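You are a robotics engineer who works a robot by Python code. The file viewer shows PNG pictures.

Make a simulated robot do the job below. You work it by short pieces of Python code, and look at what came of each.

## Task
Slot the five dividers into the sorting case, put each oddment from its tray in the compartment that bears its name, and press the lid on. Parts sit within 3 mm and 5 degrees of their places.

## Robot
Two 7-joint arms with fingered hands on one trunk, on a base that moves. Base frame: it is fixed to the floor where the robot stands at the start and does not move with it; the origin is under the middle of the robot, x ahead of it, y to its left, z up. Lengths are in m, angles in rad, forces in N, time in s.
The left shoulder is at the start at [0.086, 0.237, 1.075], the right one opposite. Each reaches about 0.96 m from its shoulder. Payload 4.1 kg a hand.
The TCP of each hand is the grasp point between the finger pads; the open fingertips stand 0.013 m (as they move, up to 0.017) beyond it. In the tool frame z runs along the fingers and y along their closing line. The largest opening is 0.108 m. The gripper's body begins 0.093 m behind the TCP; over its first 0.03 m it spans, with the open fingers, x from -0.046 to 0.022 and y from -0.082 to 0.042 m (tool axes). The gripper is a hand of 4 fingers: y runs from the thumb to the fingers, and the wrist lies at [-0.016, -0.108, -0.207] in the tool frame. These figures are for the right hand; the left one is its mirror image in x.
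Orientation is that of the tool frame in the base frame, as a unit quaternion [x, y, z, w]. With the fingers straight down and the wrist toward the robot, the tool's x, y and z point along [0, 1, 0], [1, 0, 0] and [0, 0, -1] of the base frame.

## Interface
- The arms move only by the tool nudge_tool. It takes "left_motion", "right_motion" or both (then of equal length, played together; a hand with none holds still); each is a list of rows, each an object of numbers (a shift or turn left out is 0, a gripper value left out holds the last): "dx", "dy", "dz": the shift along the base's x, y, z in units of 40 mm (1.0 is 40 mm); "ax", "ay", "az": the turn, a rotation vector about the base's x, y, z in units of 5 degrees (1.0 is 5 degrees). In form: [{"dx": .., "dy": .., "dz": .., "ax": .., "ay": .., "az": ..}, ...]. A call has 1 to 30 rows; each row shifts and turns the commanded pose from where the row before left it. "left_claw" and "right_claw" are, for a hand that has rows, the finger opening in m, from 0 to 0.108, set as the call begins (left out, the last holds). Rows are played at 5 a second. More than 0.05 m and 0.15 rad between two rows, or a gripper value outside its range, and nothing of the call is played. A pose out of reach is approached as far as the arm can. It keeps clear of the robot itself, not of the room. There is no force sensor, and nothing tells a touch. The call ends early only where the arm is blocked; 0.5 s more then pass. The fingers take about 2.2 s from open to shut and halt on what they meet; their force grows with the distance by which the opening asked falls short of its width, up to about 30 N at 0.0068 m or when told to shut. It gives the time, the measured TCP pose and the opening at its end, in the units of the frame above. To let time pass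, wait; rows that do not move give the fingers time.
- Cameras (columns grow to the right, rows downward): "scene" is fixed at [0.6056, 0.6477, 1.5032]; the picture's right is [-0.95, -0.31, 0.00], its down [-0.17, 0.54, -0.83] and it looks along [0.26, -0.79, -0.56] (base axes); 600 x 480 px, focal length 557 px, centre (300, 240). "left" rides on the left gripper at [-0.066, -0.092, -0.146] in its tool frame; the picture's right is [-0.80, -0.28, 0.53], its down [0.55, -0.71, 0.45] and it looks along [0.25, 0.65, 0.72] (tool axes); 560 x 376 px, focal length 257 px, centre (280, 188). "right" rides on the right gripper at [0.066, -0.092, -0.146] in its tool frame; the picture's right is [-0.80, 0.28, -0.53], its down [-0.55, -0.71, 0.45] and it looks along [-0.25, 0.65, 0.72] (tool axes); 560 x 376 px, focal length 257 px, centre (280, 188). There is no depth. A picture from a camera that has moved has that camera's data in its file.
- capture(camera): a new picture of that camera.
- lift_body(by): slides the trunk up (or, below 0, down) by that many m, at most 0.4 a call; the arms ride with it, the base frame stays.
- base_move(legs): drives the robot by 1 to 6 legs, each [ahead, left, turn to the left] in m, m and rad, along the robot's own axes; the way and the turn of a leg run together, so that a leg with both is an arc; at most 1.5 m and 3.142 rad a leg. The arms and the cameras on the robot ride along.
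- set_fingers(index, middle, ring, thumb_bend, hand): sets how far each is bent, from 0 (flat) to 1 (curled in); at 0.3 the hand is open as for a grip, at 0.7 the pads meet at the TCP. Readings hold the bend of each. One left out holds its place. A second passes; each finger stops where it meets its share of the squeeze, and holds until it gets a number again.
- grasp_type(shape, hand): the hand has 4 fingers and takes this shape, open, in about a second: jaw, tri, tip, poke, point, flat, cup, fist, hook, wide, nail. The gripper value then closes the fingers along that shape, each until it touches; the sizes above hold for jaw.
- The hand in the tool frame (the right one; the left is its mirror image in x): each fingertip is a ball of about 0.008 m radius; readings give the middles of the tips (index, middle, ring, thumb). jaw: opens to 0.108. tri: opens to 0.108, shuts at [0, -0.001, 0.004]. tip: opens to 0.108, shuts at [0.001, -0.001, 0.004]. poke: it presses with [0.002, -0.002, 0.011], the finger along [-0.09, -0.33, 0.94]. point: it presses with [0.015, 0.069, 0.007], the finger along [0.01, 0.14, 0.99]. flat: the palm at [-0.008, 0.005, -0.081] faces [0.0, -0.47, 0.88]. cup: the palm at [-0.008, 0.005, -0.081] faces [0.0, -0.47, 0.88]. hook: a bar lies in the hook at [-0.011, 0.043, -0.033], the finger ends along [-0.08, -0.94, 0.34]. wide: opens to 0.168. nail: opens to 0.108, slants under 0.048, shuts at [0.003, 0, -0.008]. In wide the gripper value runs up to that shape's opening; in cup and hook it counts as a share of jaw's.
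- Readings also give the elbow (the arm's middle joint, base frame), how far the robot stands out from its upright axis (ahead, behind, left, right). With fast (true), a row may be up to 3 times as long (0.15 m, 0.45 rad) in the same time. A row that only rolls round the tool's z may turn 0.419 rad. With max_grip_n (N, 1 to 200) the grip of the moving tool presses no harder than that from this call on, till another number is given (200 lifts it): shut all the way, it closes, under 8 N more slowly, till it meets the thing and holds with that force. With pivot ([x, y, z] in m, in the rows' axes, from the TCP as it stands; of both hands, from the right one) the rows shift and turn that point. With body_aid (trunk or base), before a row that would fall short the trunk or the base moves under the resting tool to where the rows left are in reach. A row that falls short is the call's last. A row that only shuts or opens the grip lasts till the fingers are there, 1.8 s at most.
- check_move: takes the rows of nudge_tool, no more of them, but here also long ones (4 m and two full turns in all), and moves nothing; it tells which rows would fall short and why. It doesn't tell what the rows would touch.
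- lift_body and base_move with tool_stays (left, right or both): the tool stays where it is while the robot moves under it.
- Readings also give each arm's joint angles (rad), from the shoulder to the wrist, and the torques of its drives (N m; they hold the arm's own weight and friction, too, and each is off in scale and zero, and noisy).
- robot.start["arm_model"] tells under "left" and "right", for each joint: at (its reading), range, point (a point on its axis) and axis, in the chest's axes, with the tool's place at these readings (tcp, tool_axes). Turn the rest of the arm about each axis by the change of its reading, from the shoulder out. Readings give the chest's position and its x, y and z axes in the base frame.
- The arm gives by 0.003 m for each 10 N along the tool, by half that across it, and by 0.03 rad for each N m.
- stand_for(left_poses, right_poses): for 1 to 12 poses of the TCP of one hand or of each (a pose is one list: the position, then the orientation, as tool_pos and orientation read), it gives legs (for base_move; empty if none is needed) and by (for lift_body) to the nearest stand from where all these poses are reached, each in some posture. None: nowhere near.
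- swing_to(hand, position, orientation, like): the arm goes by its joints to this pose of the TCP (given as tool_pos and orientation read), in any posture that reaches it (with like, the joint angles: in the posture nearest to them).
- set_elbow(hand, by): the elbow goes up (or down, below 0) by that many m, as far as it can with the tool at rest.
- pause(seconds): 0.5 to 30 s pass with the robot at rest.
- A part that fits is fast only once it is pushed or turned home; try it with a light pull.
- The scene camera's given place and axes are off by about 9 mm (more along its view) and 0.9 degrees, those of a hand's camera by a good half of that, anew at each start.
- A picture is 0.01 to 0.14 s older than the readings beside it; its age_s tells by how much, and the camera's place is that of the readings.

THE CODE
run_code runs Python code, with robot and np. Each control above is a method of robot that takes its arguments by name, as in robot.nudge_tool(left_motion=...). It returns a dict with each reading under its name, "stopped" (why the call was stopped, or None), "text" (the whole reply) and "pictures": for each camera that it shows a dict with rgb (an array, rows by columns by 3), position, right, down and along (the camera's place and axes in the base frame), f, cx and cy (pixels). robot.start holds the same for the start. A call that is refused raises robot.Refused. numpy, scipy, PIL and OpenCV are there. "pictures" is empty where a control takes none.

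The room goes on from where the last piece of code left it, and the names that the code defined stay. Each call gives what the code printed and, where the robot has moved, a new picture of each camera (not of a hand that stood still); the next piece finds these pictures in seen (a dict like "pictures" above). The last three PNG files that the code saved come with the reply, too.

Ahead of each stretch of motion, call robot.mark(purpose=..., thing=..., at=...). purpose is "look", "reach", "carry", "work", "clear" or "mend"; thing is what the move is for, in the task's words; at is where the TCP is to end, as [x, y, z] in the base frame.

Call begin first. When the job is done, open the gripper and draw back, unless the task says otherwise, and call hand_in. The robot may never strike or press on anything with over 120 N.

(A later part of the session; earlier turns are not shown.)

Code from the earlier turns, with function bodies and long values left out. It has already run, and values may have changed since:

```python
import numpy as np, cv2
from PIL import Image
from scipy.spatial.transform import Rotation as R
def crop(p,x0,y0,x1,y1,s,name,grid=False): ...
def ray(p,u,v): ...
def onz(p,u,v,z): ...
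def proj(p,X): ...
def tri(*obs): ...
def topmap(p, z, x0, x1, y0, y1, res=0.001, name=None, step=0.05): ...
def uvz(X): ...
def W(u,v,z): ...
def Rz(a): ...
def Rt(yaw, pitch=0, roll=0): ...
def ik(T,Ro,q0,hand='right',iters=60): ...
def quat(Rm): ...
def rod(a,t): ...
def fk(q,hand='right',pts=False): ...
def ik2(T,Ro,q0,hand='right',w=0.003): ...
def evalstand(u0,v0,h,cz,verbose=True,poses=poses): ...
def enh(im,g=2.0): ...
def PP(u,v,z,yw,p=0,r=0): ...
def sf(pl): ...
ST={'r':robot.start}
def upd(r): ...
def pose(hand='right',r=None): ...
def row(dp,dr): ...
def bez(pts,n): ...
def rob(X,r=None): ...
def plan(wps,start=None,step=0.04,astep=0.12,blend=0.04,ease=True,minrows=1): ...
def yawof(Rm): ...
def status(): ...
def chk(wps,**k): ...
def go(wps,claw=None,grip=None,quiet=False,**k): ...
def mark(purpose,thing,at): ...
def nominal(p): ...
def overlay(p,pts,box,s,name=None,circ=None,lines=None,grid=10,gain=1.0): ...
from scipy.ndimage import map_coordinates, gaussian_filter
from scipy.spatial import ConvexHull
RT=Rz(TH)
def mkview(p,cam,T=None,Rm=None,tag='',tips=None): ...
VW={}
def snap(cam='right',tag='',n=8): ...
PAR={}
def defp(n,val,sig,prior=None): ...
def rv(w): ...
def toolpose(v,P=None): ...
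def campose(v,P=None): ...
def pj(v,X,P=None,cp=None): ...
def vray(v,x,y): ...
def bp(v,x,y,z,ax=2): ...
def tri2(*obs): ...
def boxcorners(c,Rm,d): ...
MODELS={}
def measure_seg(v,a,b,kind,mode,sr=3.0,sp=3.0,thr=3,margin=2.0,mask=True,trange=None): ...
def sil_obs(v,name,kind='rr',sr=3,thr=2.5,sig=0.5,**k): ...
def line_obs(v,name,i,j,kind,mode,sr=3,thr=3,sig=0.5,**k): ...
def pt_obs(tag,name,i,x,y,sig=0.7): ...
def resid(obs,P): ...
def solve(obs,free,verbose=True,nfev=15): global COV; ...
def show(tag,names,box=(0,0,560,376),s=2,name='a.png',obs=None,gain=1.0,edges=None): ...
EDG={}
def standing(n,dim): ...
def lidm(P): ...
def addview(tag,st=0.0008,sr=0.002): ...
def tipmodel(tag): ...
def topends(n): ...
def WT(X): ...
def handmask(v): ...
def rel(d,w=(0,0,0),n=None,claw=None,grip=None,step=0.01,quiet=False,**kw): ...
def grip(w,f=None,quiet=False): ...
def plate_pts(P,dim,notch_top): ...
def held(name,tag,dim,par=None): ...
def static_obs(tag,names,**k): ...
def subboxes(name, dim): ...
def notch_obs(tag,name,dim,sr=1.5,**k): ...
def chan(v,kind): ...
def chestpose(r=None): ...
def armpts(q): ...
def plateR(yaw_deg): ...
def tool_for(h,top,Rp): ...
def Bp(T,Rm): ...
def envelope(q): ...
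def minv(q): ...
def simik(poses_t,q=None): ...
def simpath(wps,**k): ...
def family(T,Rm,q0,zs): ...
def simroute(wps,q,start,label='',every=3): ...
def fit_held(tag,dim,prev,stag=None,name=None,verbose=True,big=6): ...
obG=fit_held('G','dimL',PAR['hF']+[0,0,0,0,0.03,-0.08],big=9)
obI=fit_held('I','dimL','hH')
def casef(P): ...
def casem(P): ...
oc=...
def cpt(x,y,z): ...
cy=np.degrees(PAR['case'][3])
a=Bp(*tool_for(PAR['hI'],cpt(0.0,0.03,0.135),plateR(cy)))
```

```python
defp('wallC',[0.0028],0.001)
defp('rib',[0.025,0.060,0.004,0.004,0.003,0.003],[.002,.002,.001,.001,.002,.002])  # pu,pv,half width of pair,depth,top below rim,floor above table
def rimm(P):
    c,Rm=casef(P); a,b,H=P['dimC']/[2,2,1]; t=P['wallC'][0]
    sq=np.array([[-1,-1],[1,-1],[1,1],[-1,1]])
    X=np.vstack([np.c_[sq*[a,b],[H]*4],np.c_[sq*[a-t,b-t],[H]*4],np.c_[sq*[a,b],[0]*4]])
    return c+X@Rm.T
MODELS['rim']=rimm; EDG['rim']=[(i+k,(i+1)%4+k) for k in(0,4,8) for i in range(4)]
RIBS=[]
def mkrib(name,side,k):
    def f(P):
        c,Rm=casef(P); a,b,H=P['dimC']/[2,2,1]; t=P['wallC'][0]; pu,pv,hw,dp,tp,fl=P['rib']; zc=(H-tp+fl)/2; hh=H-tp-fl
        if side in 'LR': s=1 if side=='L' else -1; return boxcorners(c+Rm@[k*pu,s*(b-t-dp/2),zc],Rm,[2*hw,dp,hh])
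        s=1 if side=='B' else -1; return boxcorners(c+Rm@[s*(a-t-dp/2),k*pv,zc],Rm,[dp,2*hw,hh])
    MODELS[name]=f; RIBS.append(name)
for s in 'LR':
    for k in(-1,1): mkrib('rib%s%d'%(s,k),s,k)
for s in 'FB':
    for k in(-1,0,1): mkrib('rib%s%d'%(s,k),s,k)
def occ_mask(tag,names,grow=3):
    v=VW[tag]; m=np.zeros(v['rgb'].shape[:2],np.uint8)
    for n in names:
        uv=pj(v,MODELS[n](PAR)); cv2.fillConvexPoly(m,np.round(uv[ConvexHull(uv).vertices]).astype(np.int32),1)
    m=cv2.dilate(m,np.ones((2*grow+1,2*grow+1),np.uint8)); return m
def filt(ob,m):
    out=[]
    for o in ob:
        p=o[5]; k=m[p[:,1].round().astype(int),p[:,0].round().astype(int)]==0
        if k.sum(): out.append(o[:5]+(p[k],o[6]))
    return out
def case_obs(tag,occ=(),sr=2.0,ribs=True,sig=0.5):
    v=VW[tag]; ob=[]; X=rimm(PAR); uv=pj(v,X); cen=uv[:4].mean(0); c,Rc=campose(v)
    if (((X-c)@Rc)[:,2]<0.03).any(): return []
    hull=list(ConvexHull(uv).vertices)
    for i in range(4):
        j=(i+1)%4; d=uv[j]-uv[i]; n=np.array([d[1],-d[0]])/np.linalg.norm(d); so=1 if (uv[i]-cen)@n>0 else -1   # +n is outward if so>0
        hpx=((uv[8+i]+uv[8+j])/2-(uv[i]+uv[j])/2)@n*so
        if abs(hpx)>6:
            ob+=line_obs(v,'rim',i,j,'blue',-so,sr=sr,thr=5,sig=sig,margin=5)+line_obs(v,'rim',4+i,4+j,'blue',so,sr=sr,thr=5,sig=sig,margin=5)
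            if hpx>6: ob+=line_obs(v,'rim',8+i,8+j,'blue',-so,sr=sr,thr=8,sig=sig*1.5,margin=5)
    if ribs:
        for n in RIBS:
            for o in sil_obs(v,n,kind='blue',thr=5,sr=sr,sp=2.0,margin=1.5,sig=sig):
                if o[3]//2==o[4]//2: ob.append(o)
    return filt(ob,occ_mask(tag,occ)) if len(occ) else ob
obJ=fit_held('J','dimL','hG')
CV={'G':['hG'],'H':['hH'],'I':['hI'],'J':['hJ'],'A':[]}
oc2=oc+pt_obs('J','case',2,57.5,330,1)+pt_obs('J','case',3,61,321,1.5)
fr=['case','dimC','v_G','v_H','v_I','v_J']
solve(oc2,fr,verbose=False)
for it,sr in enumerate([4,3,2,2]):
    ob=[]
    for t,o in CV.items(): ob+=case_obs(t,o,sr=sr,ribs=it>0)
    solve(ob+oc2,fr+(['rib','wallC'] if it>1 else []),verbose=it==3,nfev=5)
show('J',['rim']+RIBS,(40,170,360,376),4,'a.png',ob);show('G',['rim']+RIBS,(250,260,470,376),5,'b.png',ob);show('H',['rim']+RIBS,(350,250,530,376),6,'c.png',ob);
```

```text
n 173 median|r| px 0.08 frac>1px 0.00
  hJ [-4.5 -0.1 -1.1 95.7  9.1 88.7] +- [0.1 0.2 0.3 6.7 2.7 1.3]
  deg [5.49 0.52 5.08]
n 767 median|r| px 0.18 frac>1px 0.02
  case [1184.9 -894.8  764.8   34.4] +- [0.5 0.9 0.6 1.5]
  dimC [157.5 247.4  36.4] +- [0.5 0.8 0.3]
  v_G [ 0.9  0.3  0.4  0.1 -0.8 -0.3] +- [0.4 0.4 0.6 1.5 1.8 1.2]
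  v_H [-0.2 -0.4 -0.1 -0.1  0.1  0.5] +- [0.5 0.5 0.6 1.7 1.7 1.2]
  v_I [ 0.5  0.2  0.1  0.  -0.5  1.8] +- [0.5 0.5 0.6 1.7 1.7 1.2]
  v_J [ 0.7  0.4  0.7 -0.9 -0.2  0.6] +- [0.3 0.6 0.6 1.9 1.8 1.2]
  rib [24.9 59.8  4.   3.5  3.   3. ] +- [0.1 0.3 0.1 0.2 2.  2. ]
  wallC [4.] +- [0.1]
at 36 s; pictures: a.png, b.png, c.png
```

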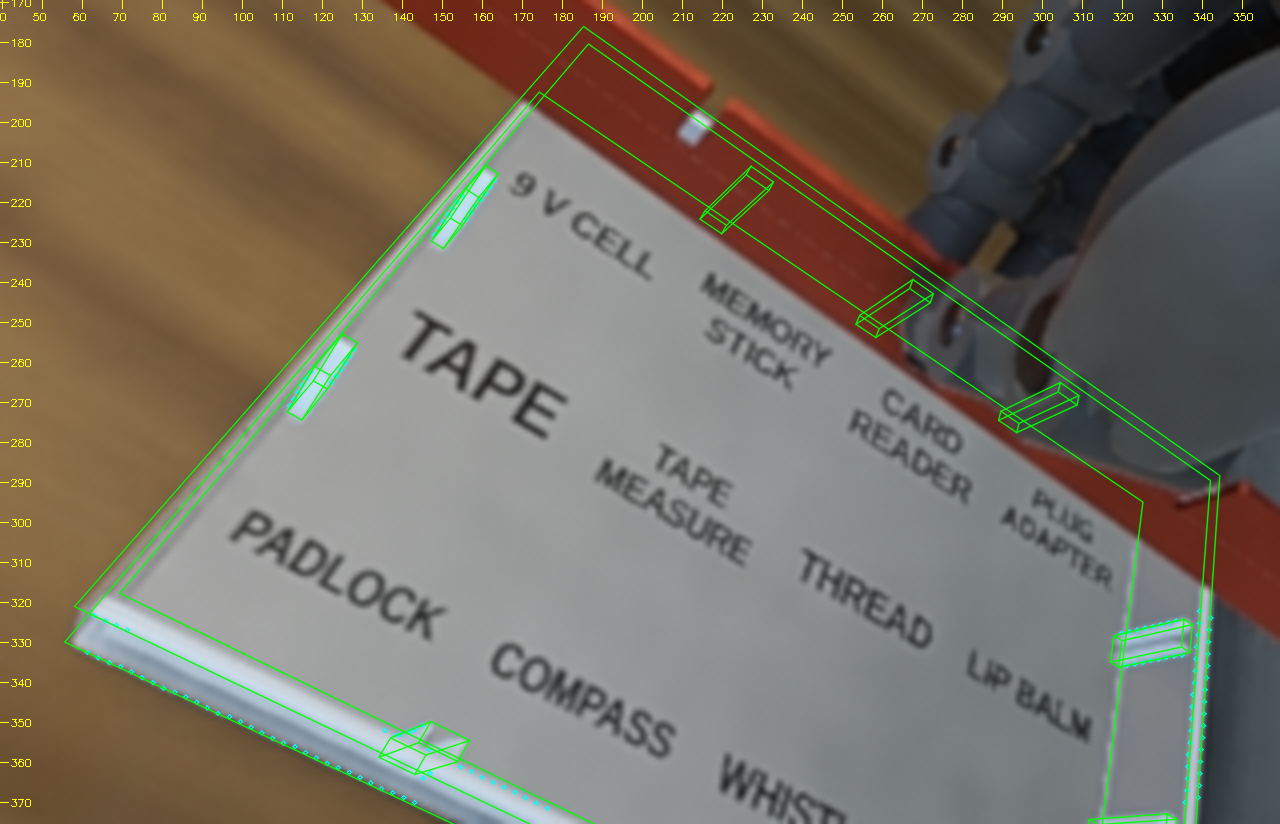

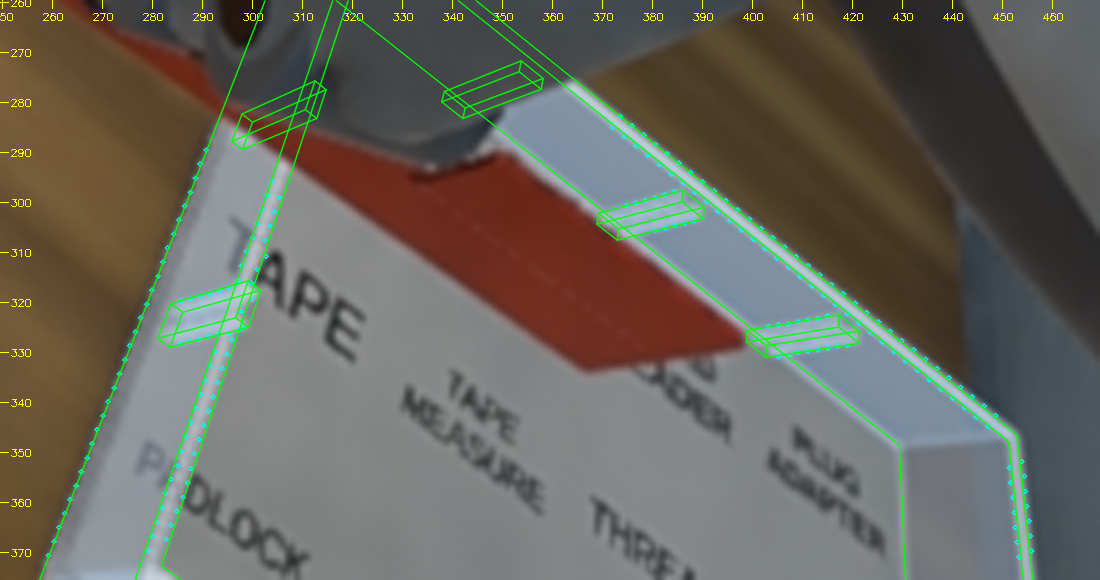

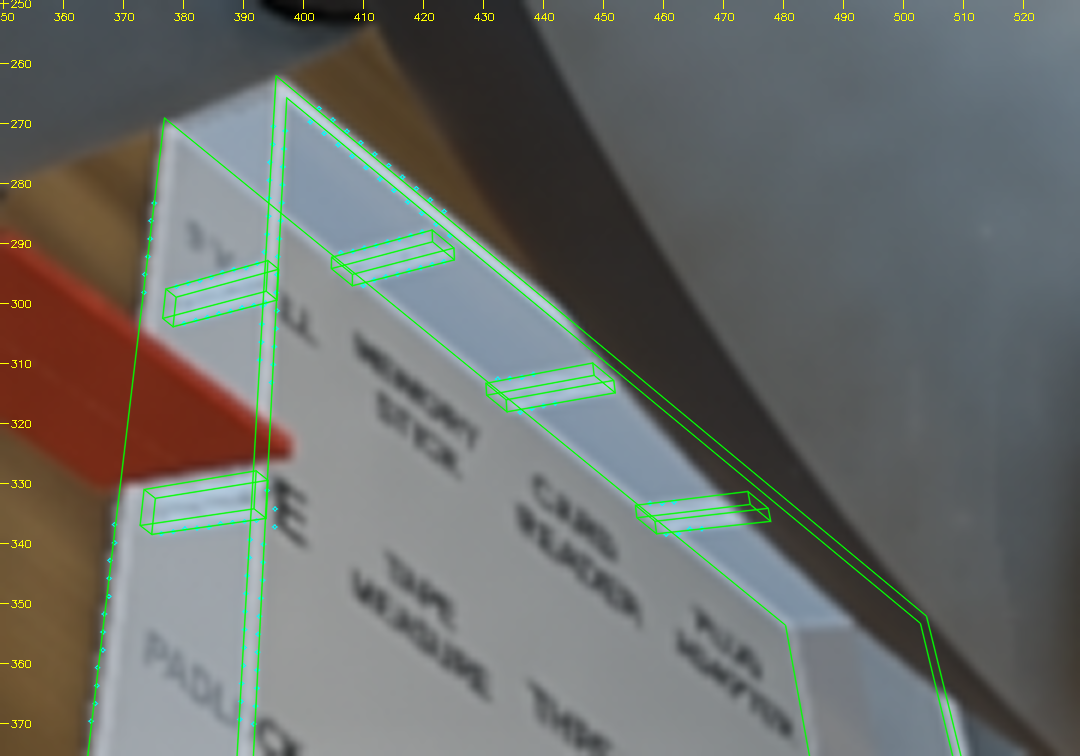

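```python
OB_case=ob+oc2; FREE_case=fr+['rib','wallC']
def plate_in_case(name):
    X=MODELS[name](PAR); c,Rm=casef(PAR); Y=(X-c)@Rm; Y[:,2]-=PAR['dimC'][2]
    # ends: +x end, -x end ; top (z idx0) and bottom (z idx1)
    return dict(topP=(Y[4]+Y[6])/2,botP=(Y[5]+Y[7])/2,topM=(Y[0]+Y[2])/2,botM=(Y[1]+Y[3])/2)
def report(name):
    d=plate_in_case(name)
    for k,x in d.items(): print('  ',k,(x*1000).round(1))
def goal_move(tag,hname,top,Rp):
    T,Rm=toolpose(VW[tag]); T2,R2=tool_for(PAR[hname],top,Rp)
    return T2-T,R.from_matrix(R2@Rm.T).as_rotvec()
def measure(tag,dim,prev,occ=(),statics=(),scene=False,big=6,vis=True):
    snap('right',tag); addview(tag,0.001,0.003)
    if scene: snap('scene','s'+tag,12)
    obh=fit_held(tag,dim,prev,verbose=False,big=big); h='h'+tag
    for it,sr in enumerate([3,2,1.5]):
        ob=case_obs(tag,[h]+list(occ)+list(statics),sr=sr)
        if statics:
            ob+=filt(static_obs(tag,statics,sr=sr),occ_mask(tag,[h]))
        solve(ob,['v_'+tag],verbose=it==2,nfev=5)
    print('  held',(PAR[h][:3]*1000).round(1),np.degrees(PAR[h][3:]).round(2)); report(h)
    return ob+obh
Hc=PAR['dimC'][2]; cy=np.degrees(PAR['case'][3])
d,w=goal_move('J','hJ',cpt(0.025,0,Hc+0.033+0.010),plateR(cy)); print(d,np.degrees(w))
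T,Rm=pose(); go([(T+RT@d,rv(RT@w)@Rm)],step=0.015)
obK=measure('K','dimL','hJ')
Image.fromarray(np.hstack([show('K',['rim','hK']+RIBS,(100,120,190,230),7,None),show('K',['rim','hK']+RIBS,(330,266,420,376),7,None)])).save('a.png')
show('K',[],(0,80,480,376),2,'b.png',obK);
```

```text
[ 0.026  -0.0314 -0.0567] [1.2626 1.4834 2.7645]
t 38.2 uvz [ 1.2083 -0.8892  0.8418] yaw 7.09 tilt [-5.39 -0.73  0.03] w 0.0002 q [-0.061, 0.916, 0.056, 1.482, 0.853, -0.763, 0.077] elbow [ 0.74 -0.89  1.08] chest z 1.3089
  tips [[0.01, 0.0045, 0.0043], [-0.0069, 0.0035, 0.0033], [-0.0271, -0.0041, -0.0714], [0.0015, -0.0078, 0.0029]] bend [0.71, 0.71, 1.0, 0.68] tq [7.94, 20.07, 8.86, 5.06, -1.07, 0.73, 0.02]
  err mm [-1.2  0.5 -0. ] deg [-0.01  0.06  0.  ]
n 209 median|r| px 0.18 frac>1px 0.01
  v_K [ 1.4 -1.3  1.8  4.  -3.7  1.1] +- [0.2 0.2 0.2 1.9 2.5 1.1]
  held [-3.8 -0.2 -1.1] [5.28 0.42 4.21]
   topP [ 23.3 118.6  43.4]
   botP [ 23.5 118.6  10.7]
   topM [  27.2 -119.3   43.1]
   botM [  27.4 -119.2   10.3]
at 38 s; pictures: scene, right, a.png, b.png
```

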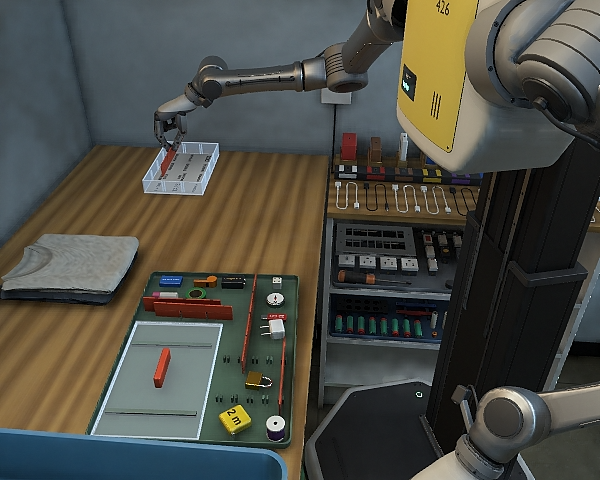

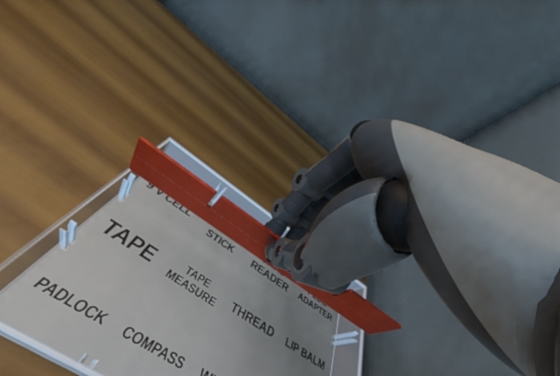

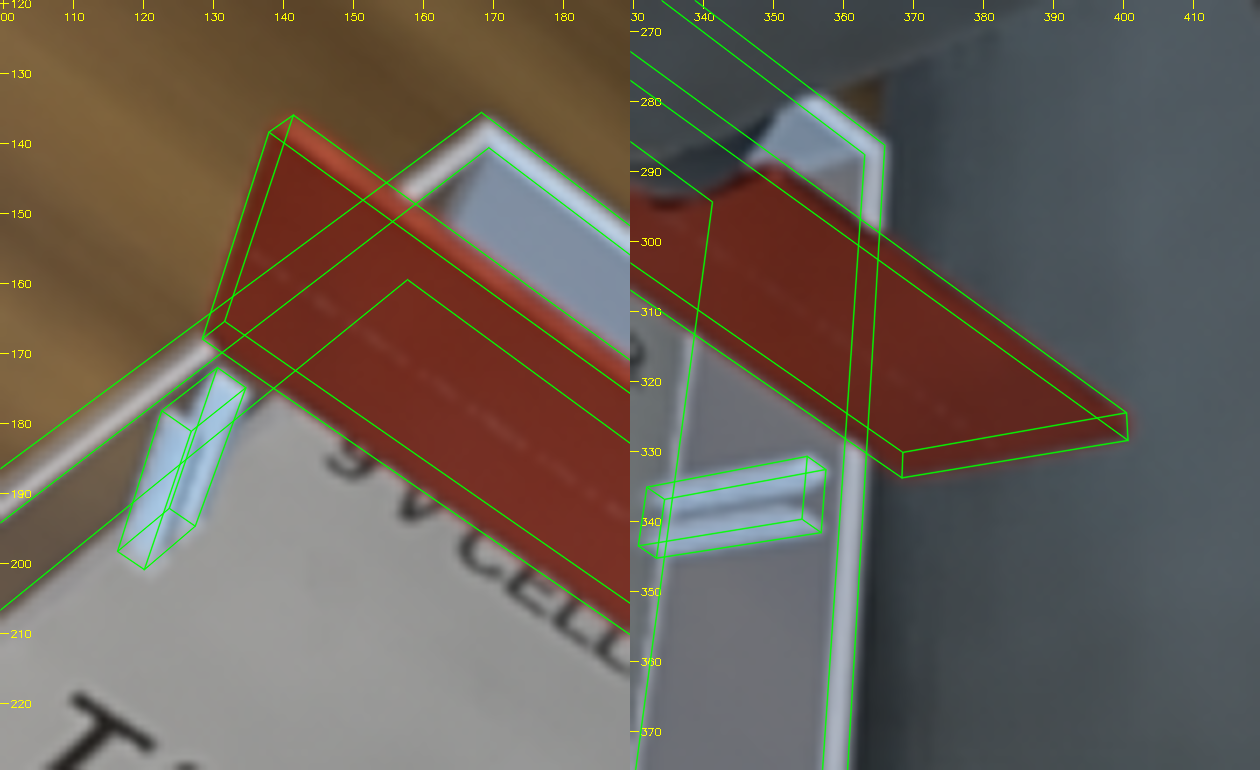

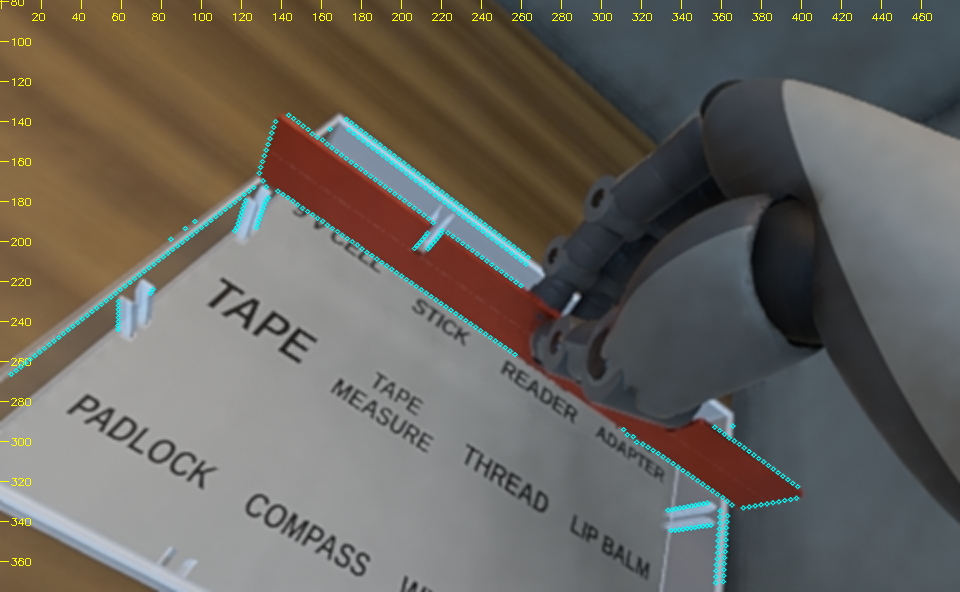

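```python
def measure_mid(v,a,b,kind='blue',sr=2.0,sp=3.0,thr=4,margin=5,wmax=3.0):
    L=np.linalg.norm(b-a)
    if L<2*margin+1 or L>3000: return np.zeros((0,2))
    d=(b-a)/L; n=np.array([d[1],-d[0]]); ts=np.arange(margin,L-margin,sp); pts=a+ts[:,None]*d; H,Wd=v['rgb'].shape[:2]; e=sr+wmax+2
    pts=pts[(pts[:,0]>e)&(pts[:,0]<Wd-e-1)&(pts[:,1]>e)&(pts[:,1]<H-e-1)]
    hm=handmask(v)
    if hm is not None and len(pts): pts=pts[hm[pts[:,1].round().astype(int),pts[:,0].round().astype(int)]==0]
    if not len(pts): return np.zeros((0,2))
    ss=np.arange(-sr-wmax-1,sr+wmax+1.01,0.25); C=chan(v,kind); prof=0
    for o in(-1,0,1):
        Q=pts[:,None,:]+ss[None,:,None]*n+o*d; prof=prof+map_coordinates(C,[Q[...,1],Q[...,0]],order=1)/3
    prof=gaussian_filter(prof,(0,1.5)); g=np.gradient(prof,0.25,axis=1); out=[]
    def sub(y,k): return ss[k]+0.25*0.5*(y[k-1]-y[k+1])/(y[k-1]-2*y[k]+y[k+1]-1e-9)
    for i in range(len(pts)):
        c=np.where(np.abs(ss)<=sr)[0]; k0=c[prof[i,c].argmax()]; w=int(wmax*4)+4
        lo=max(1,k0-w); hi=min(len(ss)-1,k0+w); k1=lo+g[i,lo:k0+1].argmax(); k2=k0+g[i,k0:hi].argmin()
        if g[i,k1]>thr and g[i,k2]<-thr and lo<k1 and k2<hi-1 and ss[k2]-ss[k1]<2*wmax:
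            out.append(pts[i]+0.5*(sub(g[i],k1)+sub(-g[i],k2))*n)
    return np.array(out).reshape(-1,2)
def rimc(P): X=rimm(P); return (X[:4]+X[4:8])/2
MODELS['rimc']=rimc; EDG['rimc']=[(0,1),(1,2),(2,3),(3,0)]
defp('zbot',[0.0],0.003)
def botm(P): X=rimm(P)[8:]; return X+[0,0,P['zbot'][0]]
MODELS['bot']=botm
def case_obs(tag,occ=(),sr=2.0,ribs=True,sig=0.5):
    v=VW[tag]; ob=[]; X=rimm(PAR); c,Rc=campose(v)
    if (((X-c)@Rc)[:,2]<0.02).any(): return []
    uv=pj(v,X); uc=pj(v,rimc(PAR)); cen=uv[:4].mean(0)
    for i in range(4):
        j=(i+1)%4; d=uv[j]-uv[i]; n=np.array([d[1],-d[0]])/np.linalg.norm(d); so=1 if (uv[i]-cen)@n>0 else -1
        hpx=((uv[8+i]+uv[8+j])/2-(uv[i]+uv[j])/2)@n*so
        if abs(hpx)>7:
            p=measure_mid(v,uc[i],uc[j],sr=sr)
            if len(p): ob.append(('line',tag,'rimc',i,j,p,sig*max(1,np.sqrt(len(p)/10))))
            if hpx>7: ob+=line_obs(v,'bot',i,j,'blue',-so,sr=sr,thr=8,sig=sig*2,margin=5)
    if ribs:
        for n in RIBS:
            for o in sil_obs(v,n,kind='blue',thr=5,sr=sr,sp=2.0,margin=1.5,sig=sig):
                if o[3]//2==o[4]//2: ob.append(o)
    return filt(ob,occ_mask(tag,occ)) if len(occ) else ob
defp('wallC',[0.003],0.0003); PAR['dimC'][:2]-=0.001
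CV['K']=['hK']; FREE_case=['case','dimC','v_G','v_H','v_I','v_J','v_K','rib','wallC','zbot']
for it,sr in enumerate([2.5,2,2]):
    ob=[]
    for t,o in CV.items(): ob+=case_obs(t,o,sr=sr)
    solve(ob+oc2,FREE_case,verbose=it==2,nfev=5)
report('hK')
Image.fromarray(np.hstack([show('K',['rimc']+RIBS,(40,120,190,270),5,None,ob),show('K',['rimc']+RIBS,(320,226,400,376),5,None,ob)])).save('a.png')
```

```text
n 713 median|r| px 0.11 frac>1px 0.02
  case [1184.5 -894.2  764.5   35.1] +- [0.4 0.7 1.  1.3]
  dimC [156.1 246.1  36.9] +- [0.5 0.7 1. ]
  v_G [ 1.1  0.2  0.2  1.1 -0.3 -0.4] +- [0.4 0.4 0.6 1.5 1.9 1.2]
  v_H [-0.2 -0.4 -0.1  0.4  0.7  0.8] +- [0.5 0.5 0.6 1.7 1.7 1.2]
  v_I [0.5 0.1 0.1 0.4 0.1 2.2] +- [0.5 0.5 0.6 1.7 1.7 1.2]
  v_J [ 0.5  0.9  0.6 -0.1 -0.5 -0.3] +- [0.3 0.5 0.5 1.8 1.9 1.2]
  v_K [ 1.2 -0.4  1.6  2.5 -1.9 -0. ] +- [0.3 0.6 0.4 2.1 2.6 1.4]
  rib [24.9 59.9  3.9  3.5  3.   3. ] +- [0.1 0.2 0.1 0.1 2.  2. ]
  wallC [3.3] +- [0.2]
  zbot [0.] +- [1.]
   topP [ 23.7 118.8  42.9]
   botP [ 23.9 118.8  10.1]
   topM [  27.2 -119.1   42.9]
   botM [  27.3 -119.1   10.2]
at 38 s; pictures: a.png
```

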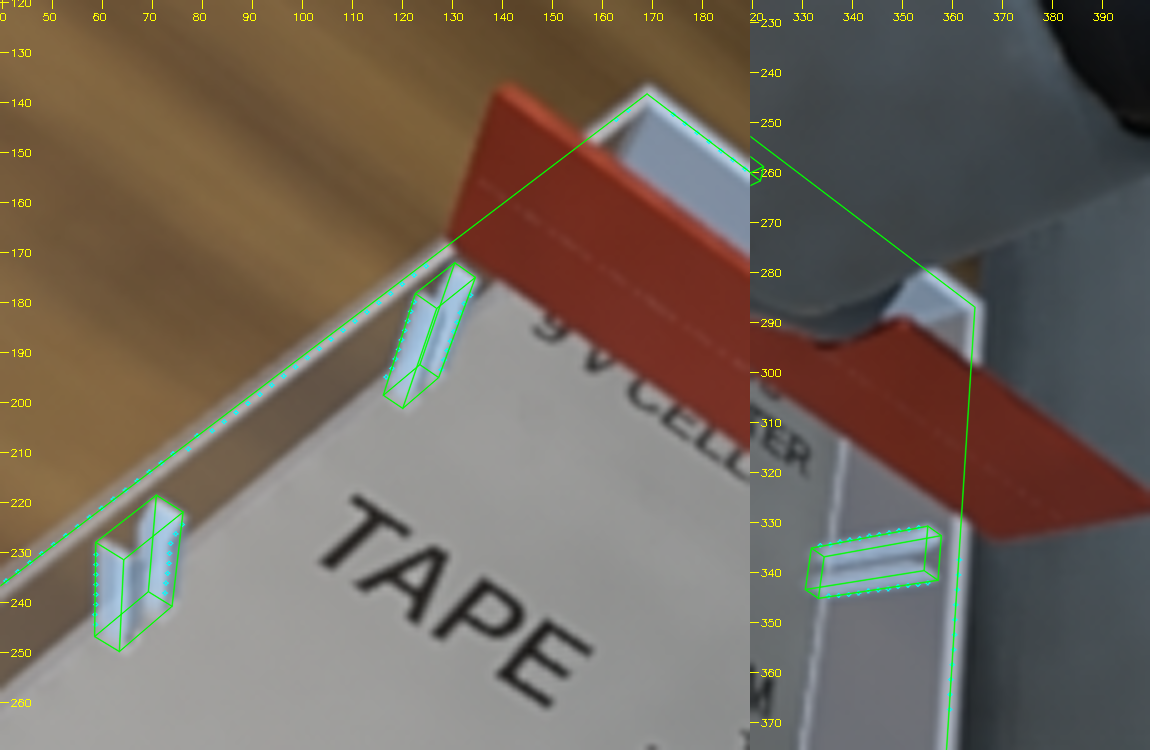

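```python
OB_case=ob+oc2
Hc=PAR['dimC'][2]; cy=np.degrees(PAR['case'][3]); pu=PAR['rib'][0]; HP=PAR['dimL'][2]
d,w=goal_move('K','hK',cpt(pu,0,Hc+HP+0.002),plateR(cy)); print(d,np.degrees(w))
rel(d,w,n=3)
obL=measure('L','dimL','hK')
def ends(tag,ob=None,names=(),name='a.png',s=8):
    d=MODELS['h'+tag](PAR); uv=pj(VW[tag],np.array([(d[5]+d[7])/2,(d[1]+d[3])/2])); ims=[]
    for x,y in uv:
        x0=int(np.clip(x-35,0,490));y0=int(np.clip(y-35,0,306)); ims.append(np.vstack([show(tag,list(names),(x0,y0,x0+70,y0+70),s,None,gain=1.3),show(tag,['h'+tag,'rimc']+RIBS,(x0,y0,x0+70,y0+70),s,None,ob,gain=1.3)]))
    Image.fromarray(np.hstack(ims)).save(name)
ends('L',obL)
```

```text
[-0.0005  0.0001 -0.0082] [-0.0028  0.2531 -0.8326]
t 39.3 uvz [ 1.2079 -0.8885  0.8329] yaw 6.00 tilt [-5.32 -0.59  0.03] w 0.0008 q [-0.058, 0.899, 0.052, 1.47, 0.829, -0.757, 0.094] elbow [ 0.74 -0.88  1.07] chest z 1.3089
  tips [[0.0101, 0.0059, 0.0038], [-0.0069, 0.0035, 0.0033], [-0.0271, -0.0041, -0.0714], [0.0015, -0.0078, 0.0029]] bend [0.71, 0.71, 1.0, 0.68] tq [8.84, 20.32, 8.21, 5.16, -1.18, 0.77, 0.06]
n 147 median|r| px 0.12 frac>1px 0.00
  v_L [ 1.1  0.1  1.5  2.  -1.4  0.7] +- [0.2 0.1 0.2 1.6 2.5 0.8]
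  held [-3.7 -0.1 -1.1] [5.15 0.96 4.59]
   topP [ 26.  119.5  36.6]
   botP [ 26.1 119.9   3.9]
   topM [  23.7 -118.3   33.7]
   botM [  23.8 -117.9    1. ]
at 39 s; pictures: scene, right, a.png
```

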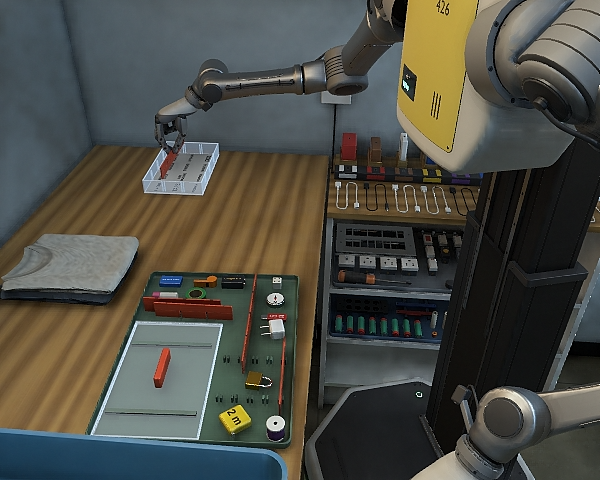

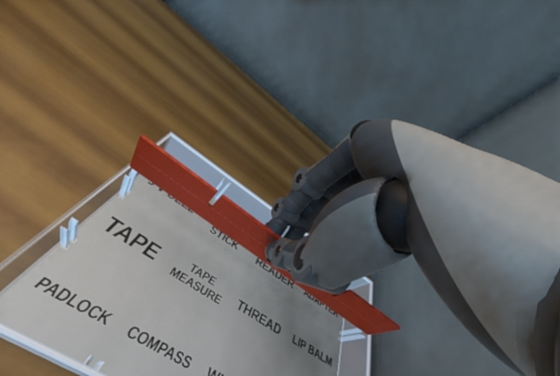

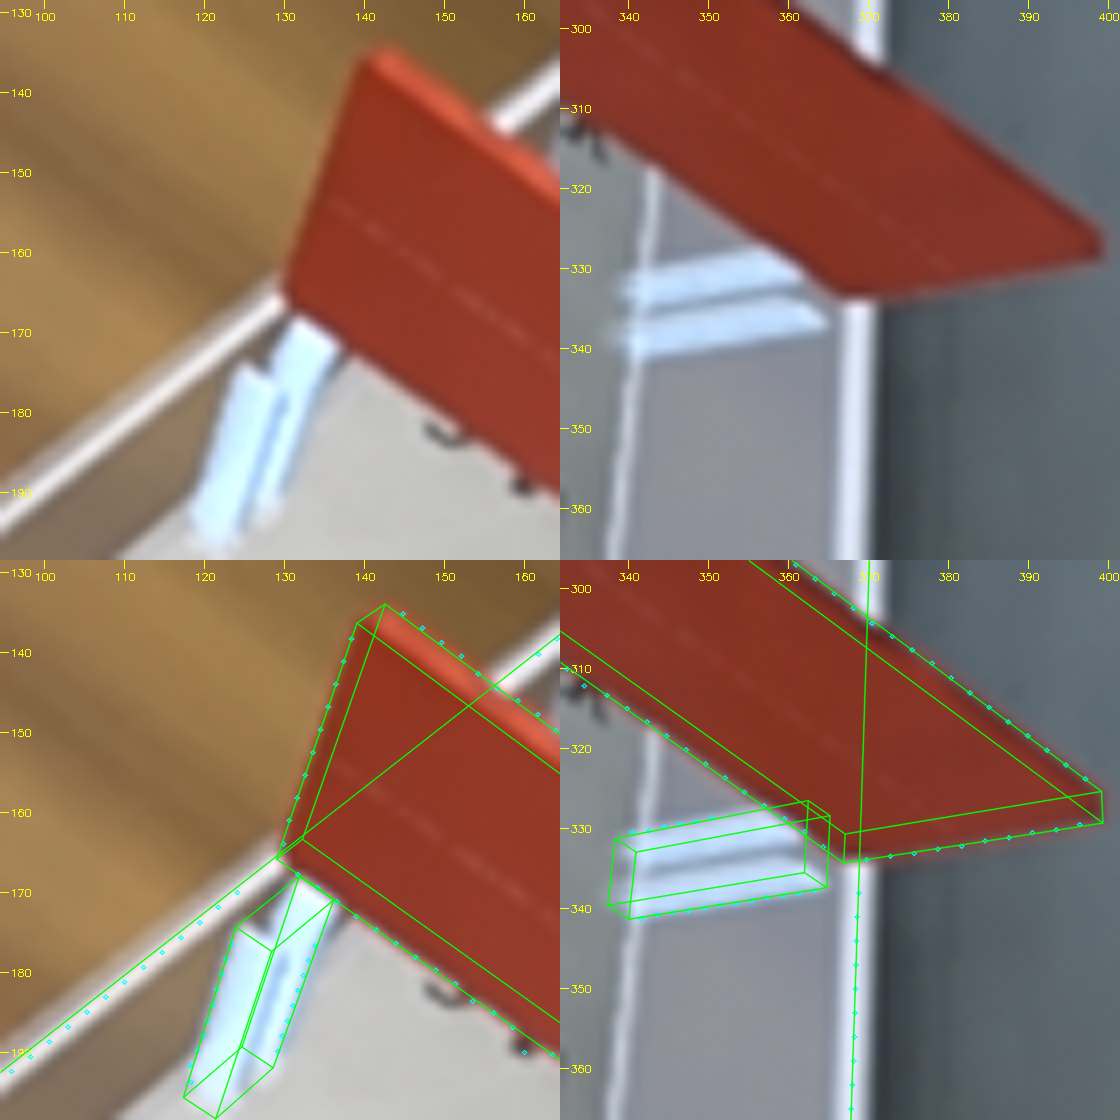

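```python
d,w=goal_move('L','hL',cpt(pu,0,Hc+HP-0.0012),plateR(cy)); print(d,np.degrees(w))
w[:2]*=0.7
rel(d,w,n=3)
obM=measure('M','dimL','hL',big=4); ends('M',obM)
```

```text
[ 0.     -0.0006 -0.0037] [-0.6966  0.1746  0.551 ]
t 40.4 uvz [ 1.2083 -0.8893  0.8299] yaw 6.69 tilt [-5.14 -1.16  0.05] w 0.0008 q [-0.054, 0.897, 0.044, 1.459, 0.831, -0.749, 0.079] elbow [ 0.74 -0.88  1.07] chest z 1.3089
  tips [[0.0093, 0.006, 0.0046], [-0.0121, 0.0038, 0.0028], [-0.0271, -0.0041, -0.0714], [0.0015, -0.0078, 0.0029]] bend [0.7, 0.71, 1.0, 0.69] tq [9.11, 20.4, 7.65, 4.89, -0.98, 0.84, -0.03]
n 141 median|r| px 0.11 frac>1px 0.00
  v_M [ 1.4 -0.2  1.7  3.4 -0.9 -0.7] +- [0.2 0.1 0.2 1.6 2.5 0.9]
  held [-4.3 -0.2 -0.7] [ 5.34 -0.73  7.69]
   topP [ 31.9 118.1  28.1]
   botP [ 31.9 117.3  -4.6]
   topM [  18.6 -119.4   33.7]
   botM [  18.5 -120.2    1. ]
at 40 s; pictures: scene, right, a.png
```

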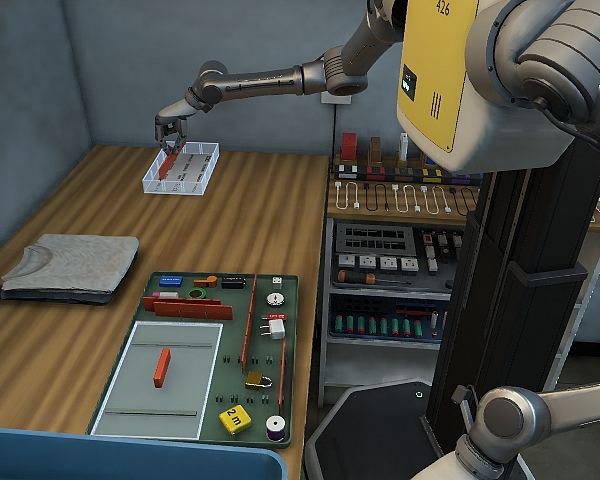

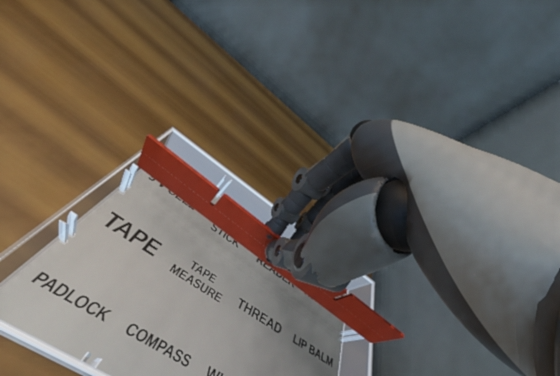

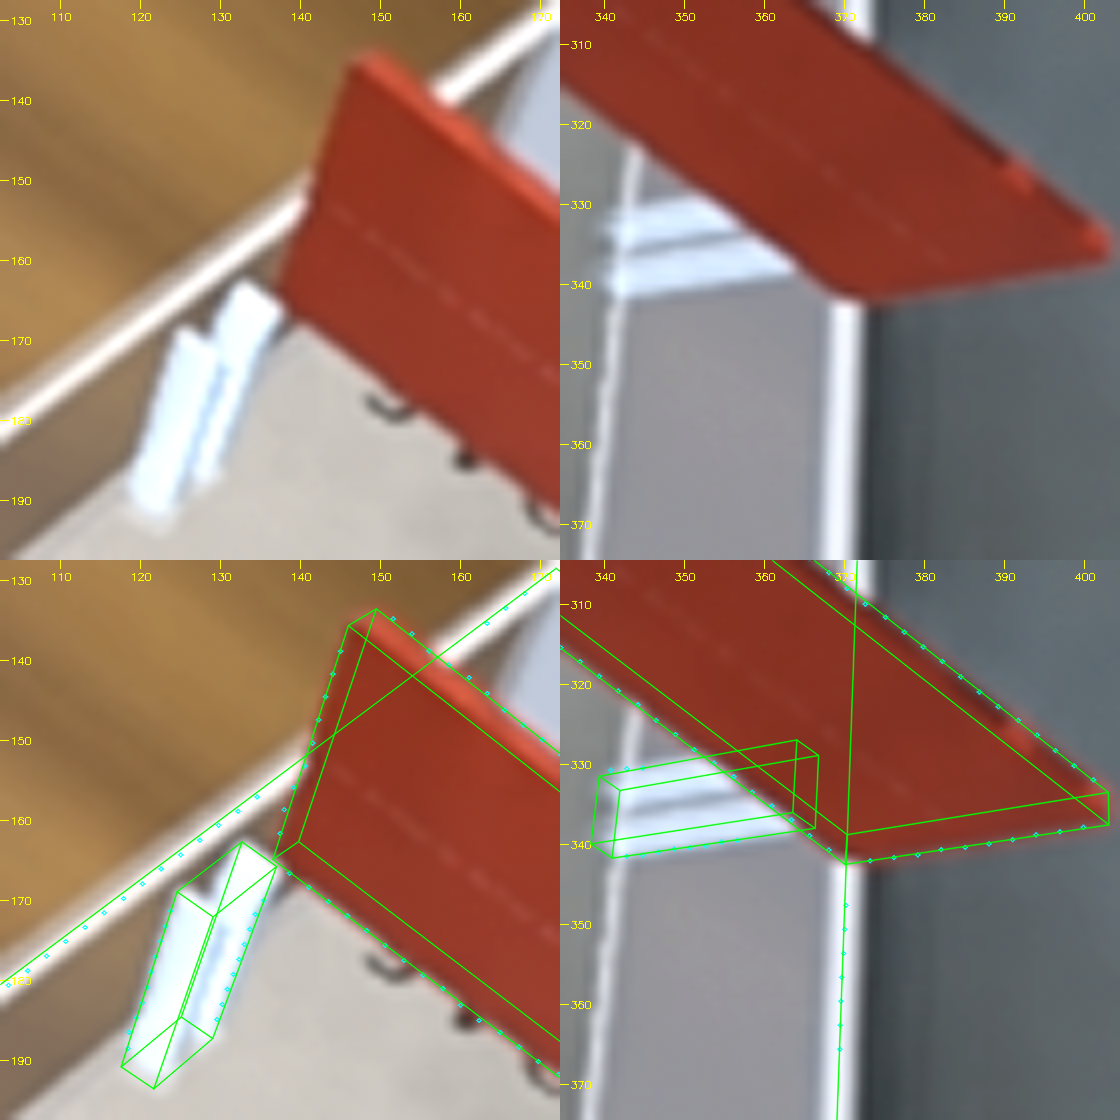

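```python
def plateR2(yaw,roll=0,lean=0):
    # roll>0: +x end (P) lower
    return plateR(yaw)@rod([0,1,0],-np.radians(roll))@rod([1,0,0],np.radians(lean))
def top_for_end(end,sign,Rp,dim='dimL'):
    return np.asarray(end)-Rp@np.array([sign*PAR[dim][0]/2,0,PAR['dimL'][2]])
Rp=plateR2(cy,1.6); top=top_for_end(cpt(pu,0.1186,Hc-0.001),1,Rp); d,w=goal_move('M','hM',top,Rp); print(d,np.degrees(w))
rows=[row(RT@[0,0,d[2]],RT@[w[0],w[1],0])]+[row(RT@[d[0]/2,d[1]/2,0],[0,0,w[2]/2])]*2
upd(robot.nudge_tool(right_motion=rows)); status()
obN=measure('N','dimL','hM',big=6); ends('N',obN)
```

```text
[-0.0006  0.0012  0.0041] [-0.2431  0.0057  3.2196]
t 41.5 uvz [ 1.2068 -0.8884  0.8342] yaw 9.86 tilt [-5.3  -1.59  0.07] w 0.0007 q [-0.058, 0.927, 0.031, 1.464, 0.894, -0.74, 0.014] elbow [ 0.74 -0.89  1.08] chest z 1.3089
  tips [[0.0088, 0.0056, 0.0038], [-0.0121, 0.0038, 0.0028], [-0.0271, -0.0041, -0.0714], [0.0015, -0.0078, 0.0029]] bend [0.7, 0.71, 1.0, 0.69] tq [8.12, 20.46, 9.11, 4.9, -0.93, 0.64, 0.02]
n 139 median|r| px 0.14 frac>1px 0.00
  v_N [ 2.1  0.3  1.2  1.7 -1.5 -0.2] +- [0.2 0.2 0.2 1.9 2.6 1.3]
  held [-4.3 -0.  -0.7] [ 5.55 -1.1   8.71]
   topP [ 27.5 119.3  30.3]
   botP [ 27.5 118.   -2.4]
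   topM [  22.9 -118.4   39.5]
   botM [  22.9 -119.7    6.8]
at 41 s; pictures: scene, right, a.png
```

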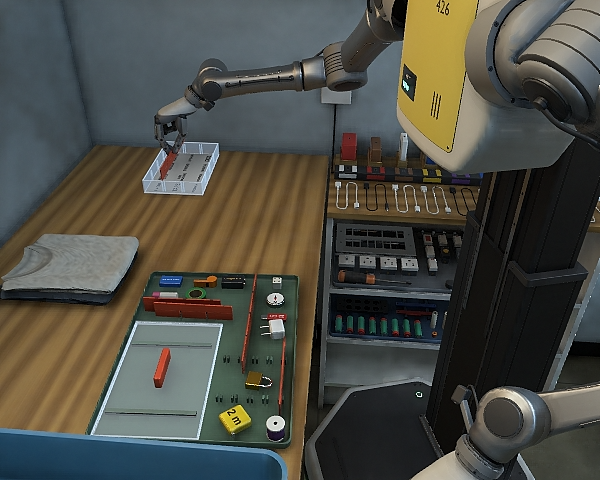

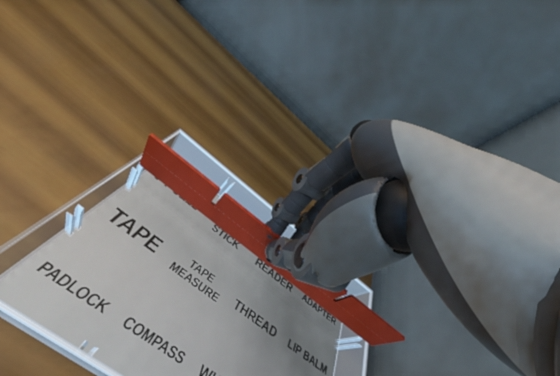

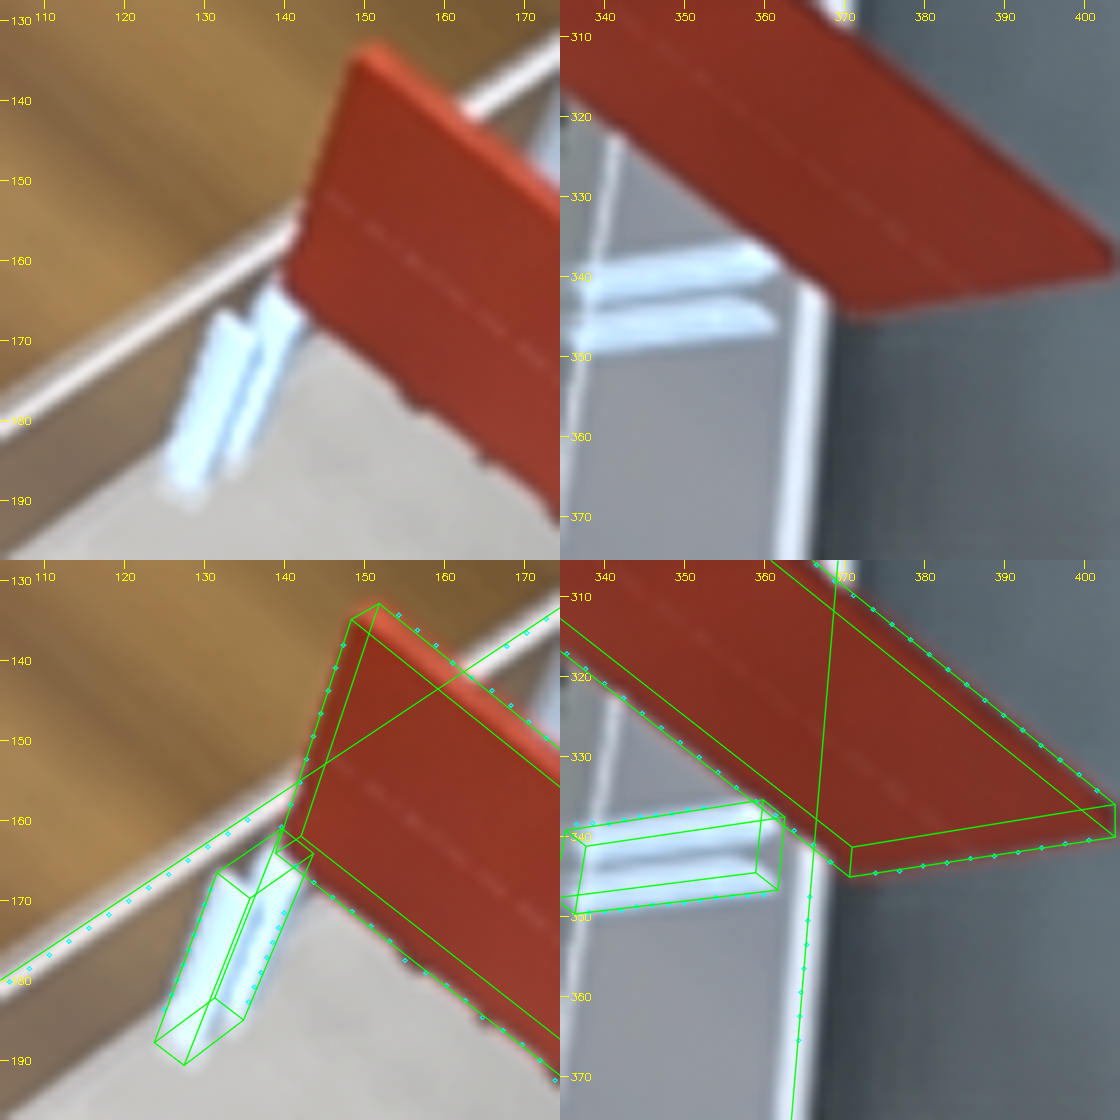

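```python
rows=[row(RT@[-0.00015,0.0002,0],[0,0,np.radians(0.57)])]*2
upd(robot.nudge_tool(right_motion=rows)); status()
obO=measure('O','dimL','hN',big=4); ends('O',obO)
```

```text
t 42.4 uvz [ 1.2073 -0.8875  0.8333] yaw 11.16 tilt [-5.06 -1.52  0.07] w 0.001 q [-0.056, 0.935, 0.024, 1.459, 0.927, -0.737, -0.016] elbow [ 0.75 -0.89  1.08] chest z 1.3089
  tips [[0.0105, 0.0061, 0.0032], [-0.0121, 0.0038, 0.0028], [-0.0271, -0.0041, -0.0714], [0.0015, -0.0078, 0.0029]] bend [0.71, 0.71, 1.0, 0.69] tq [8.58, 21.01, 8.12, 4.55, -1.0, 0.67, -0.01]
n 145 median|r| px 0.13 frac>1px 0.00
  v_O [ 1.6 -0.7  0.9  1.6 -2.  -1.4] +- [0.2 0.2 0.2 1.9 2.5 1.2]
  held [-4.3 -0.4 -0.9] [4.93 0.04 6.98]
   topP [ 20.5 119.9  32.5]
   botP [ 20.8 119.3  -0.3]
   topM [  28.4 -117.8   36.9]
   botM [  28.6 -118.4    4.2]
at 42 s; pictures: scene, a.png
```

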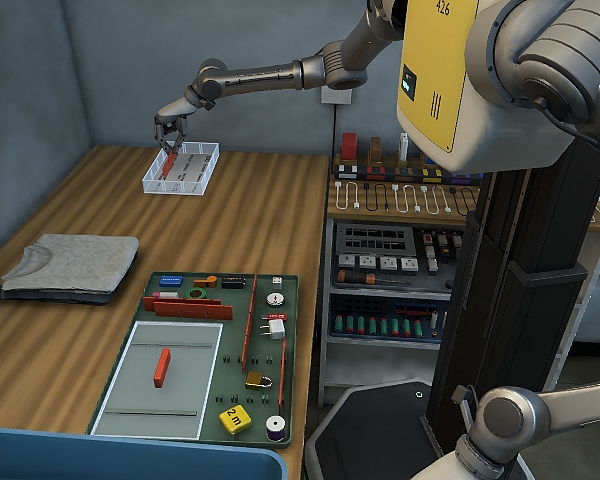

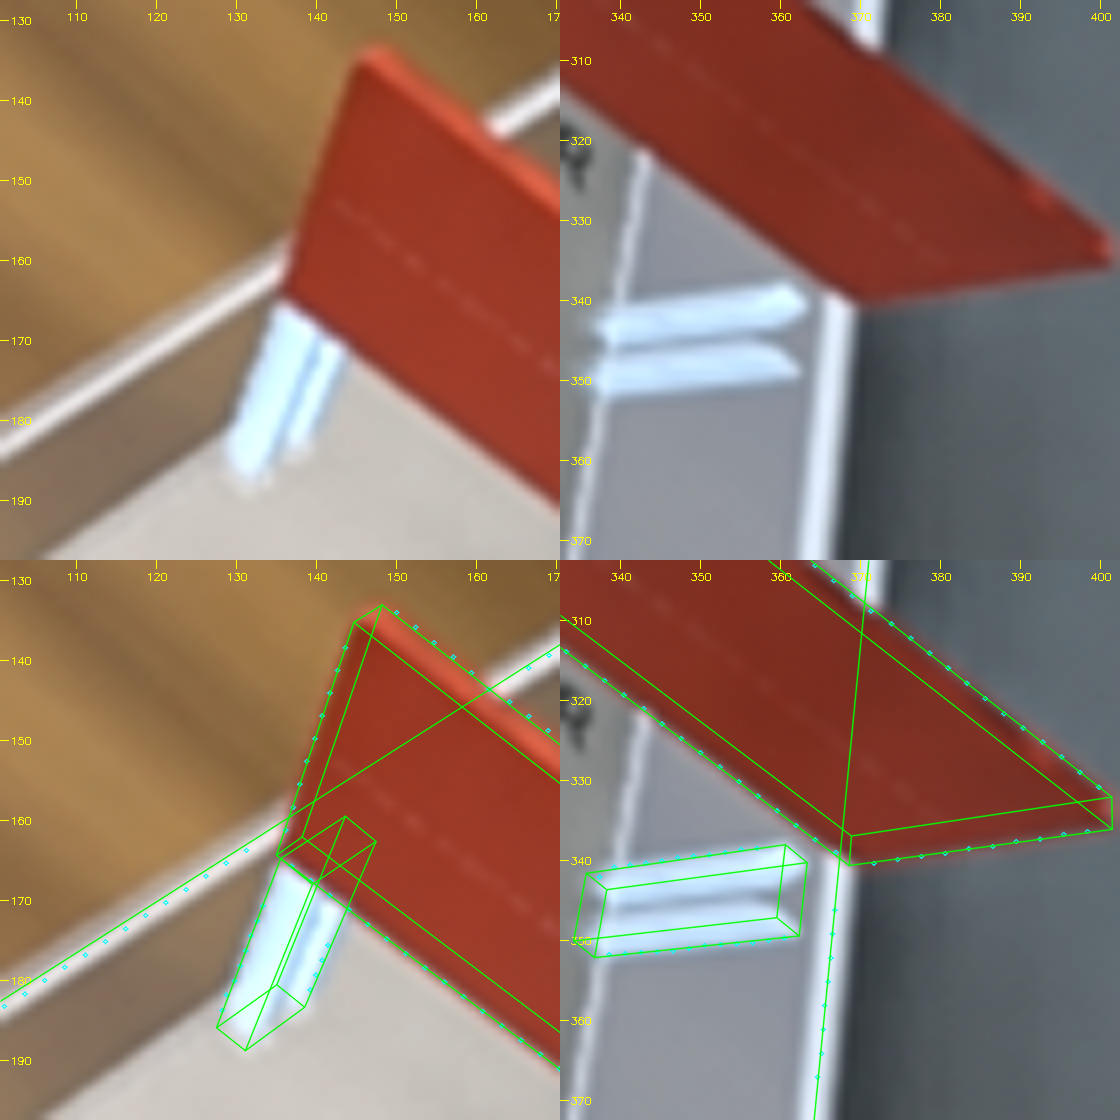

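```python
rel([0,0,0],n=1,grip=8)
ob=measure('P','dimL','hO',big=6)
upd(robot.pause(seconds=1.0)); status()
ob=measure('Q','dimL','hP',big=6); ends('Q',ob)
```

```text
t 43.1 uvz [ 1.2074 -0.8875  0.8334] yaw 11.16 tilt [-5.12 -1.62  0.07] w 0.0001 q [-0.056, 0.935, 0.024, 1.459, 0.925, -0.737, -0.016] elbow [ 0.75 -0.89  1.08] chest z 1.3089
  tips [[0.0084, 0.0062, 0.0046], [-0.0096, 0.004, 0.0038], [-0.0271, -0.0041, -0.0714], [0.0014, -0.0087, 0.0034]] bend [0.7, 0.71, 1.0, 0.69] tq [8.62, 20.45, 8.78, 4.67, -1.03, 0.76, 0.04]
n 143 median|r| px 0.14 frac>1px 0.01
  v_P [ 1.6 -0.6  0.9  1.8 -2.2 -1.5] +- [0.2 0.2 0.2 1.9 2.6 1.2]
  held [-4.  -0.6 -0.2] [ 4.   -0.06  6.2 ]
   topP [ 18.8 120.1  31.6]
   botP [ 19.6 119.4  -1.1]
   topM [  29.9 -117.5   36.6]
   botM [  30.7 -118.2    3.8]
t 44.1 uvz [ 1.2074 -0.8873  0.8333] yaw 11.16 tilt [-5.12 -1.62  0.07] w 0.0002 q [-0.056, 0.935, 0.024, 1.459, 0.925, -0.737, -0.016] elbow [ 0.75 -0.89  1.08] chest z 1.3089
  tips [[0.0097, 0.0074, 0.0032], [-0.0086, 0.0051, 0.0045], [-0.0271, -0.0041, -0.0714], [0.0018, -0.0082, 0.0027]] bend [0.7, 0.7, 1.0, 0.69] tq [8.7, 21.0, 8.57, 4.82, -1.03, 0.76, 0.06]
n 140 median|r| px 0.13 frac>1px 0.00
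  v_Q [ 1.6 -0.6  0.8  1.9 -2.2 -1.7] +- [0.2 0.2 0.2 1.9 2.6 1.2]
  held [-4.1  0.  -0.2] [3.55 1.99 3.88]
   topP [ 14.4 119.9  35.6]
   botP [ 15.3 120.5   2.9]
   topM [  35.5 -117.    32.6]
   botM [  36.4 -116.5   -0.2]
at 44 s; pictures: scene, a.png
```

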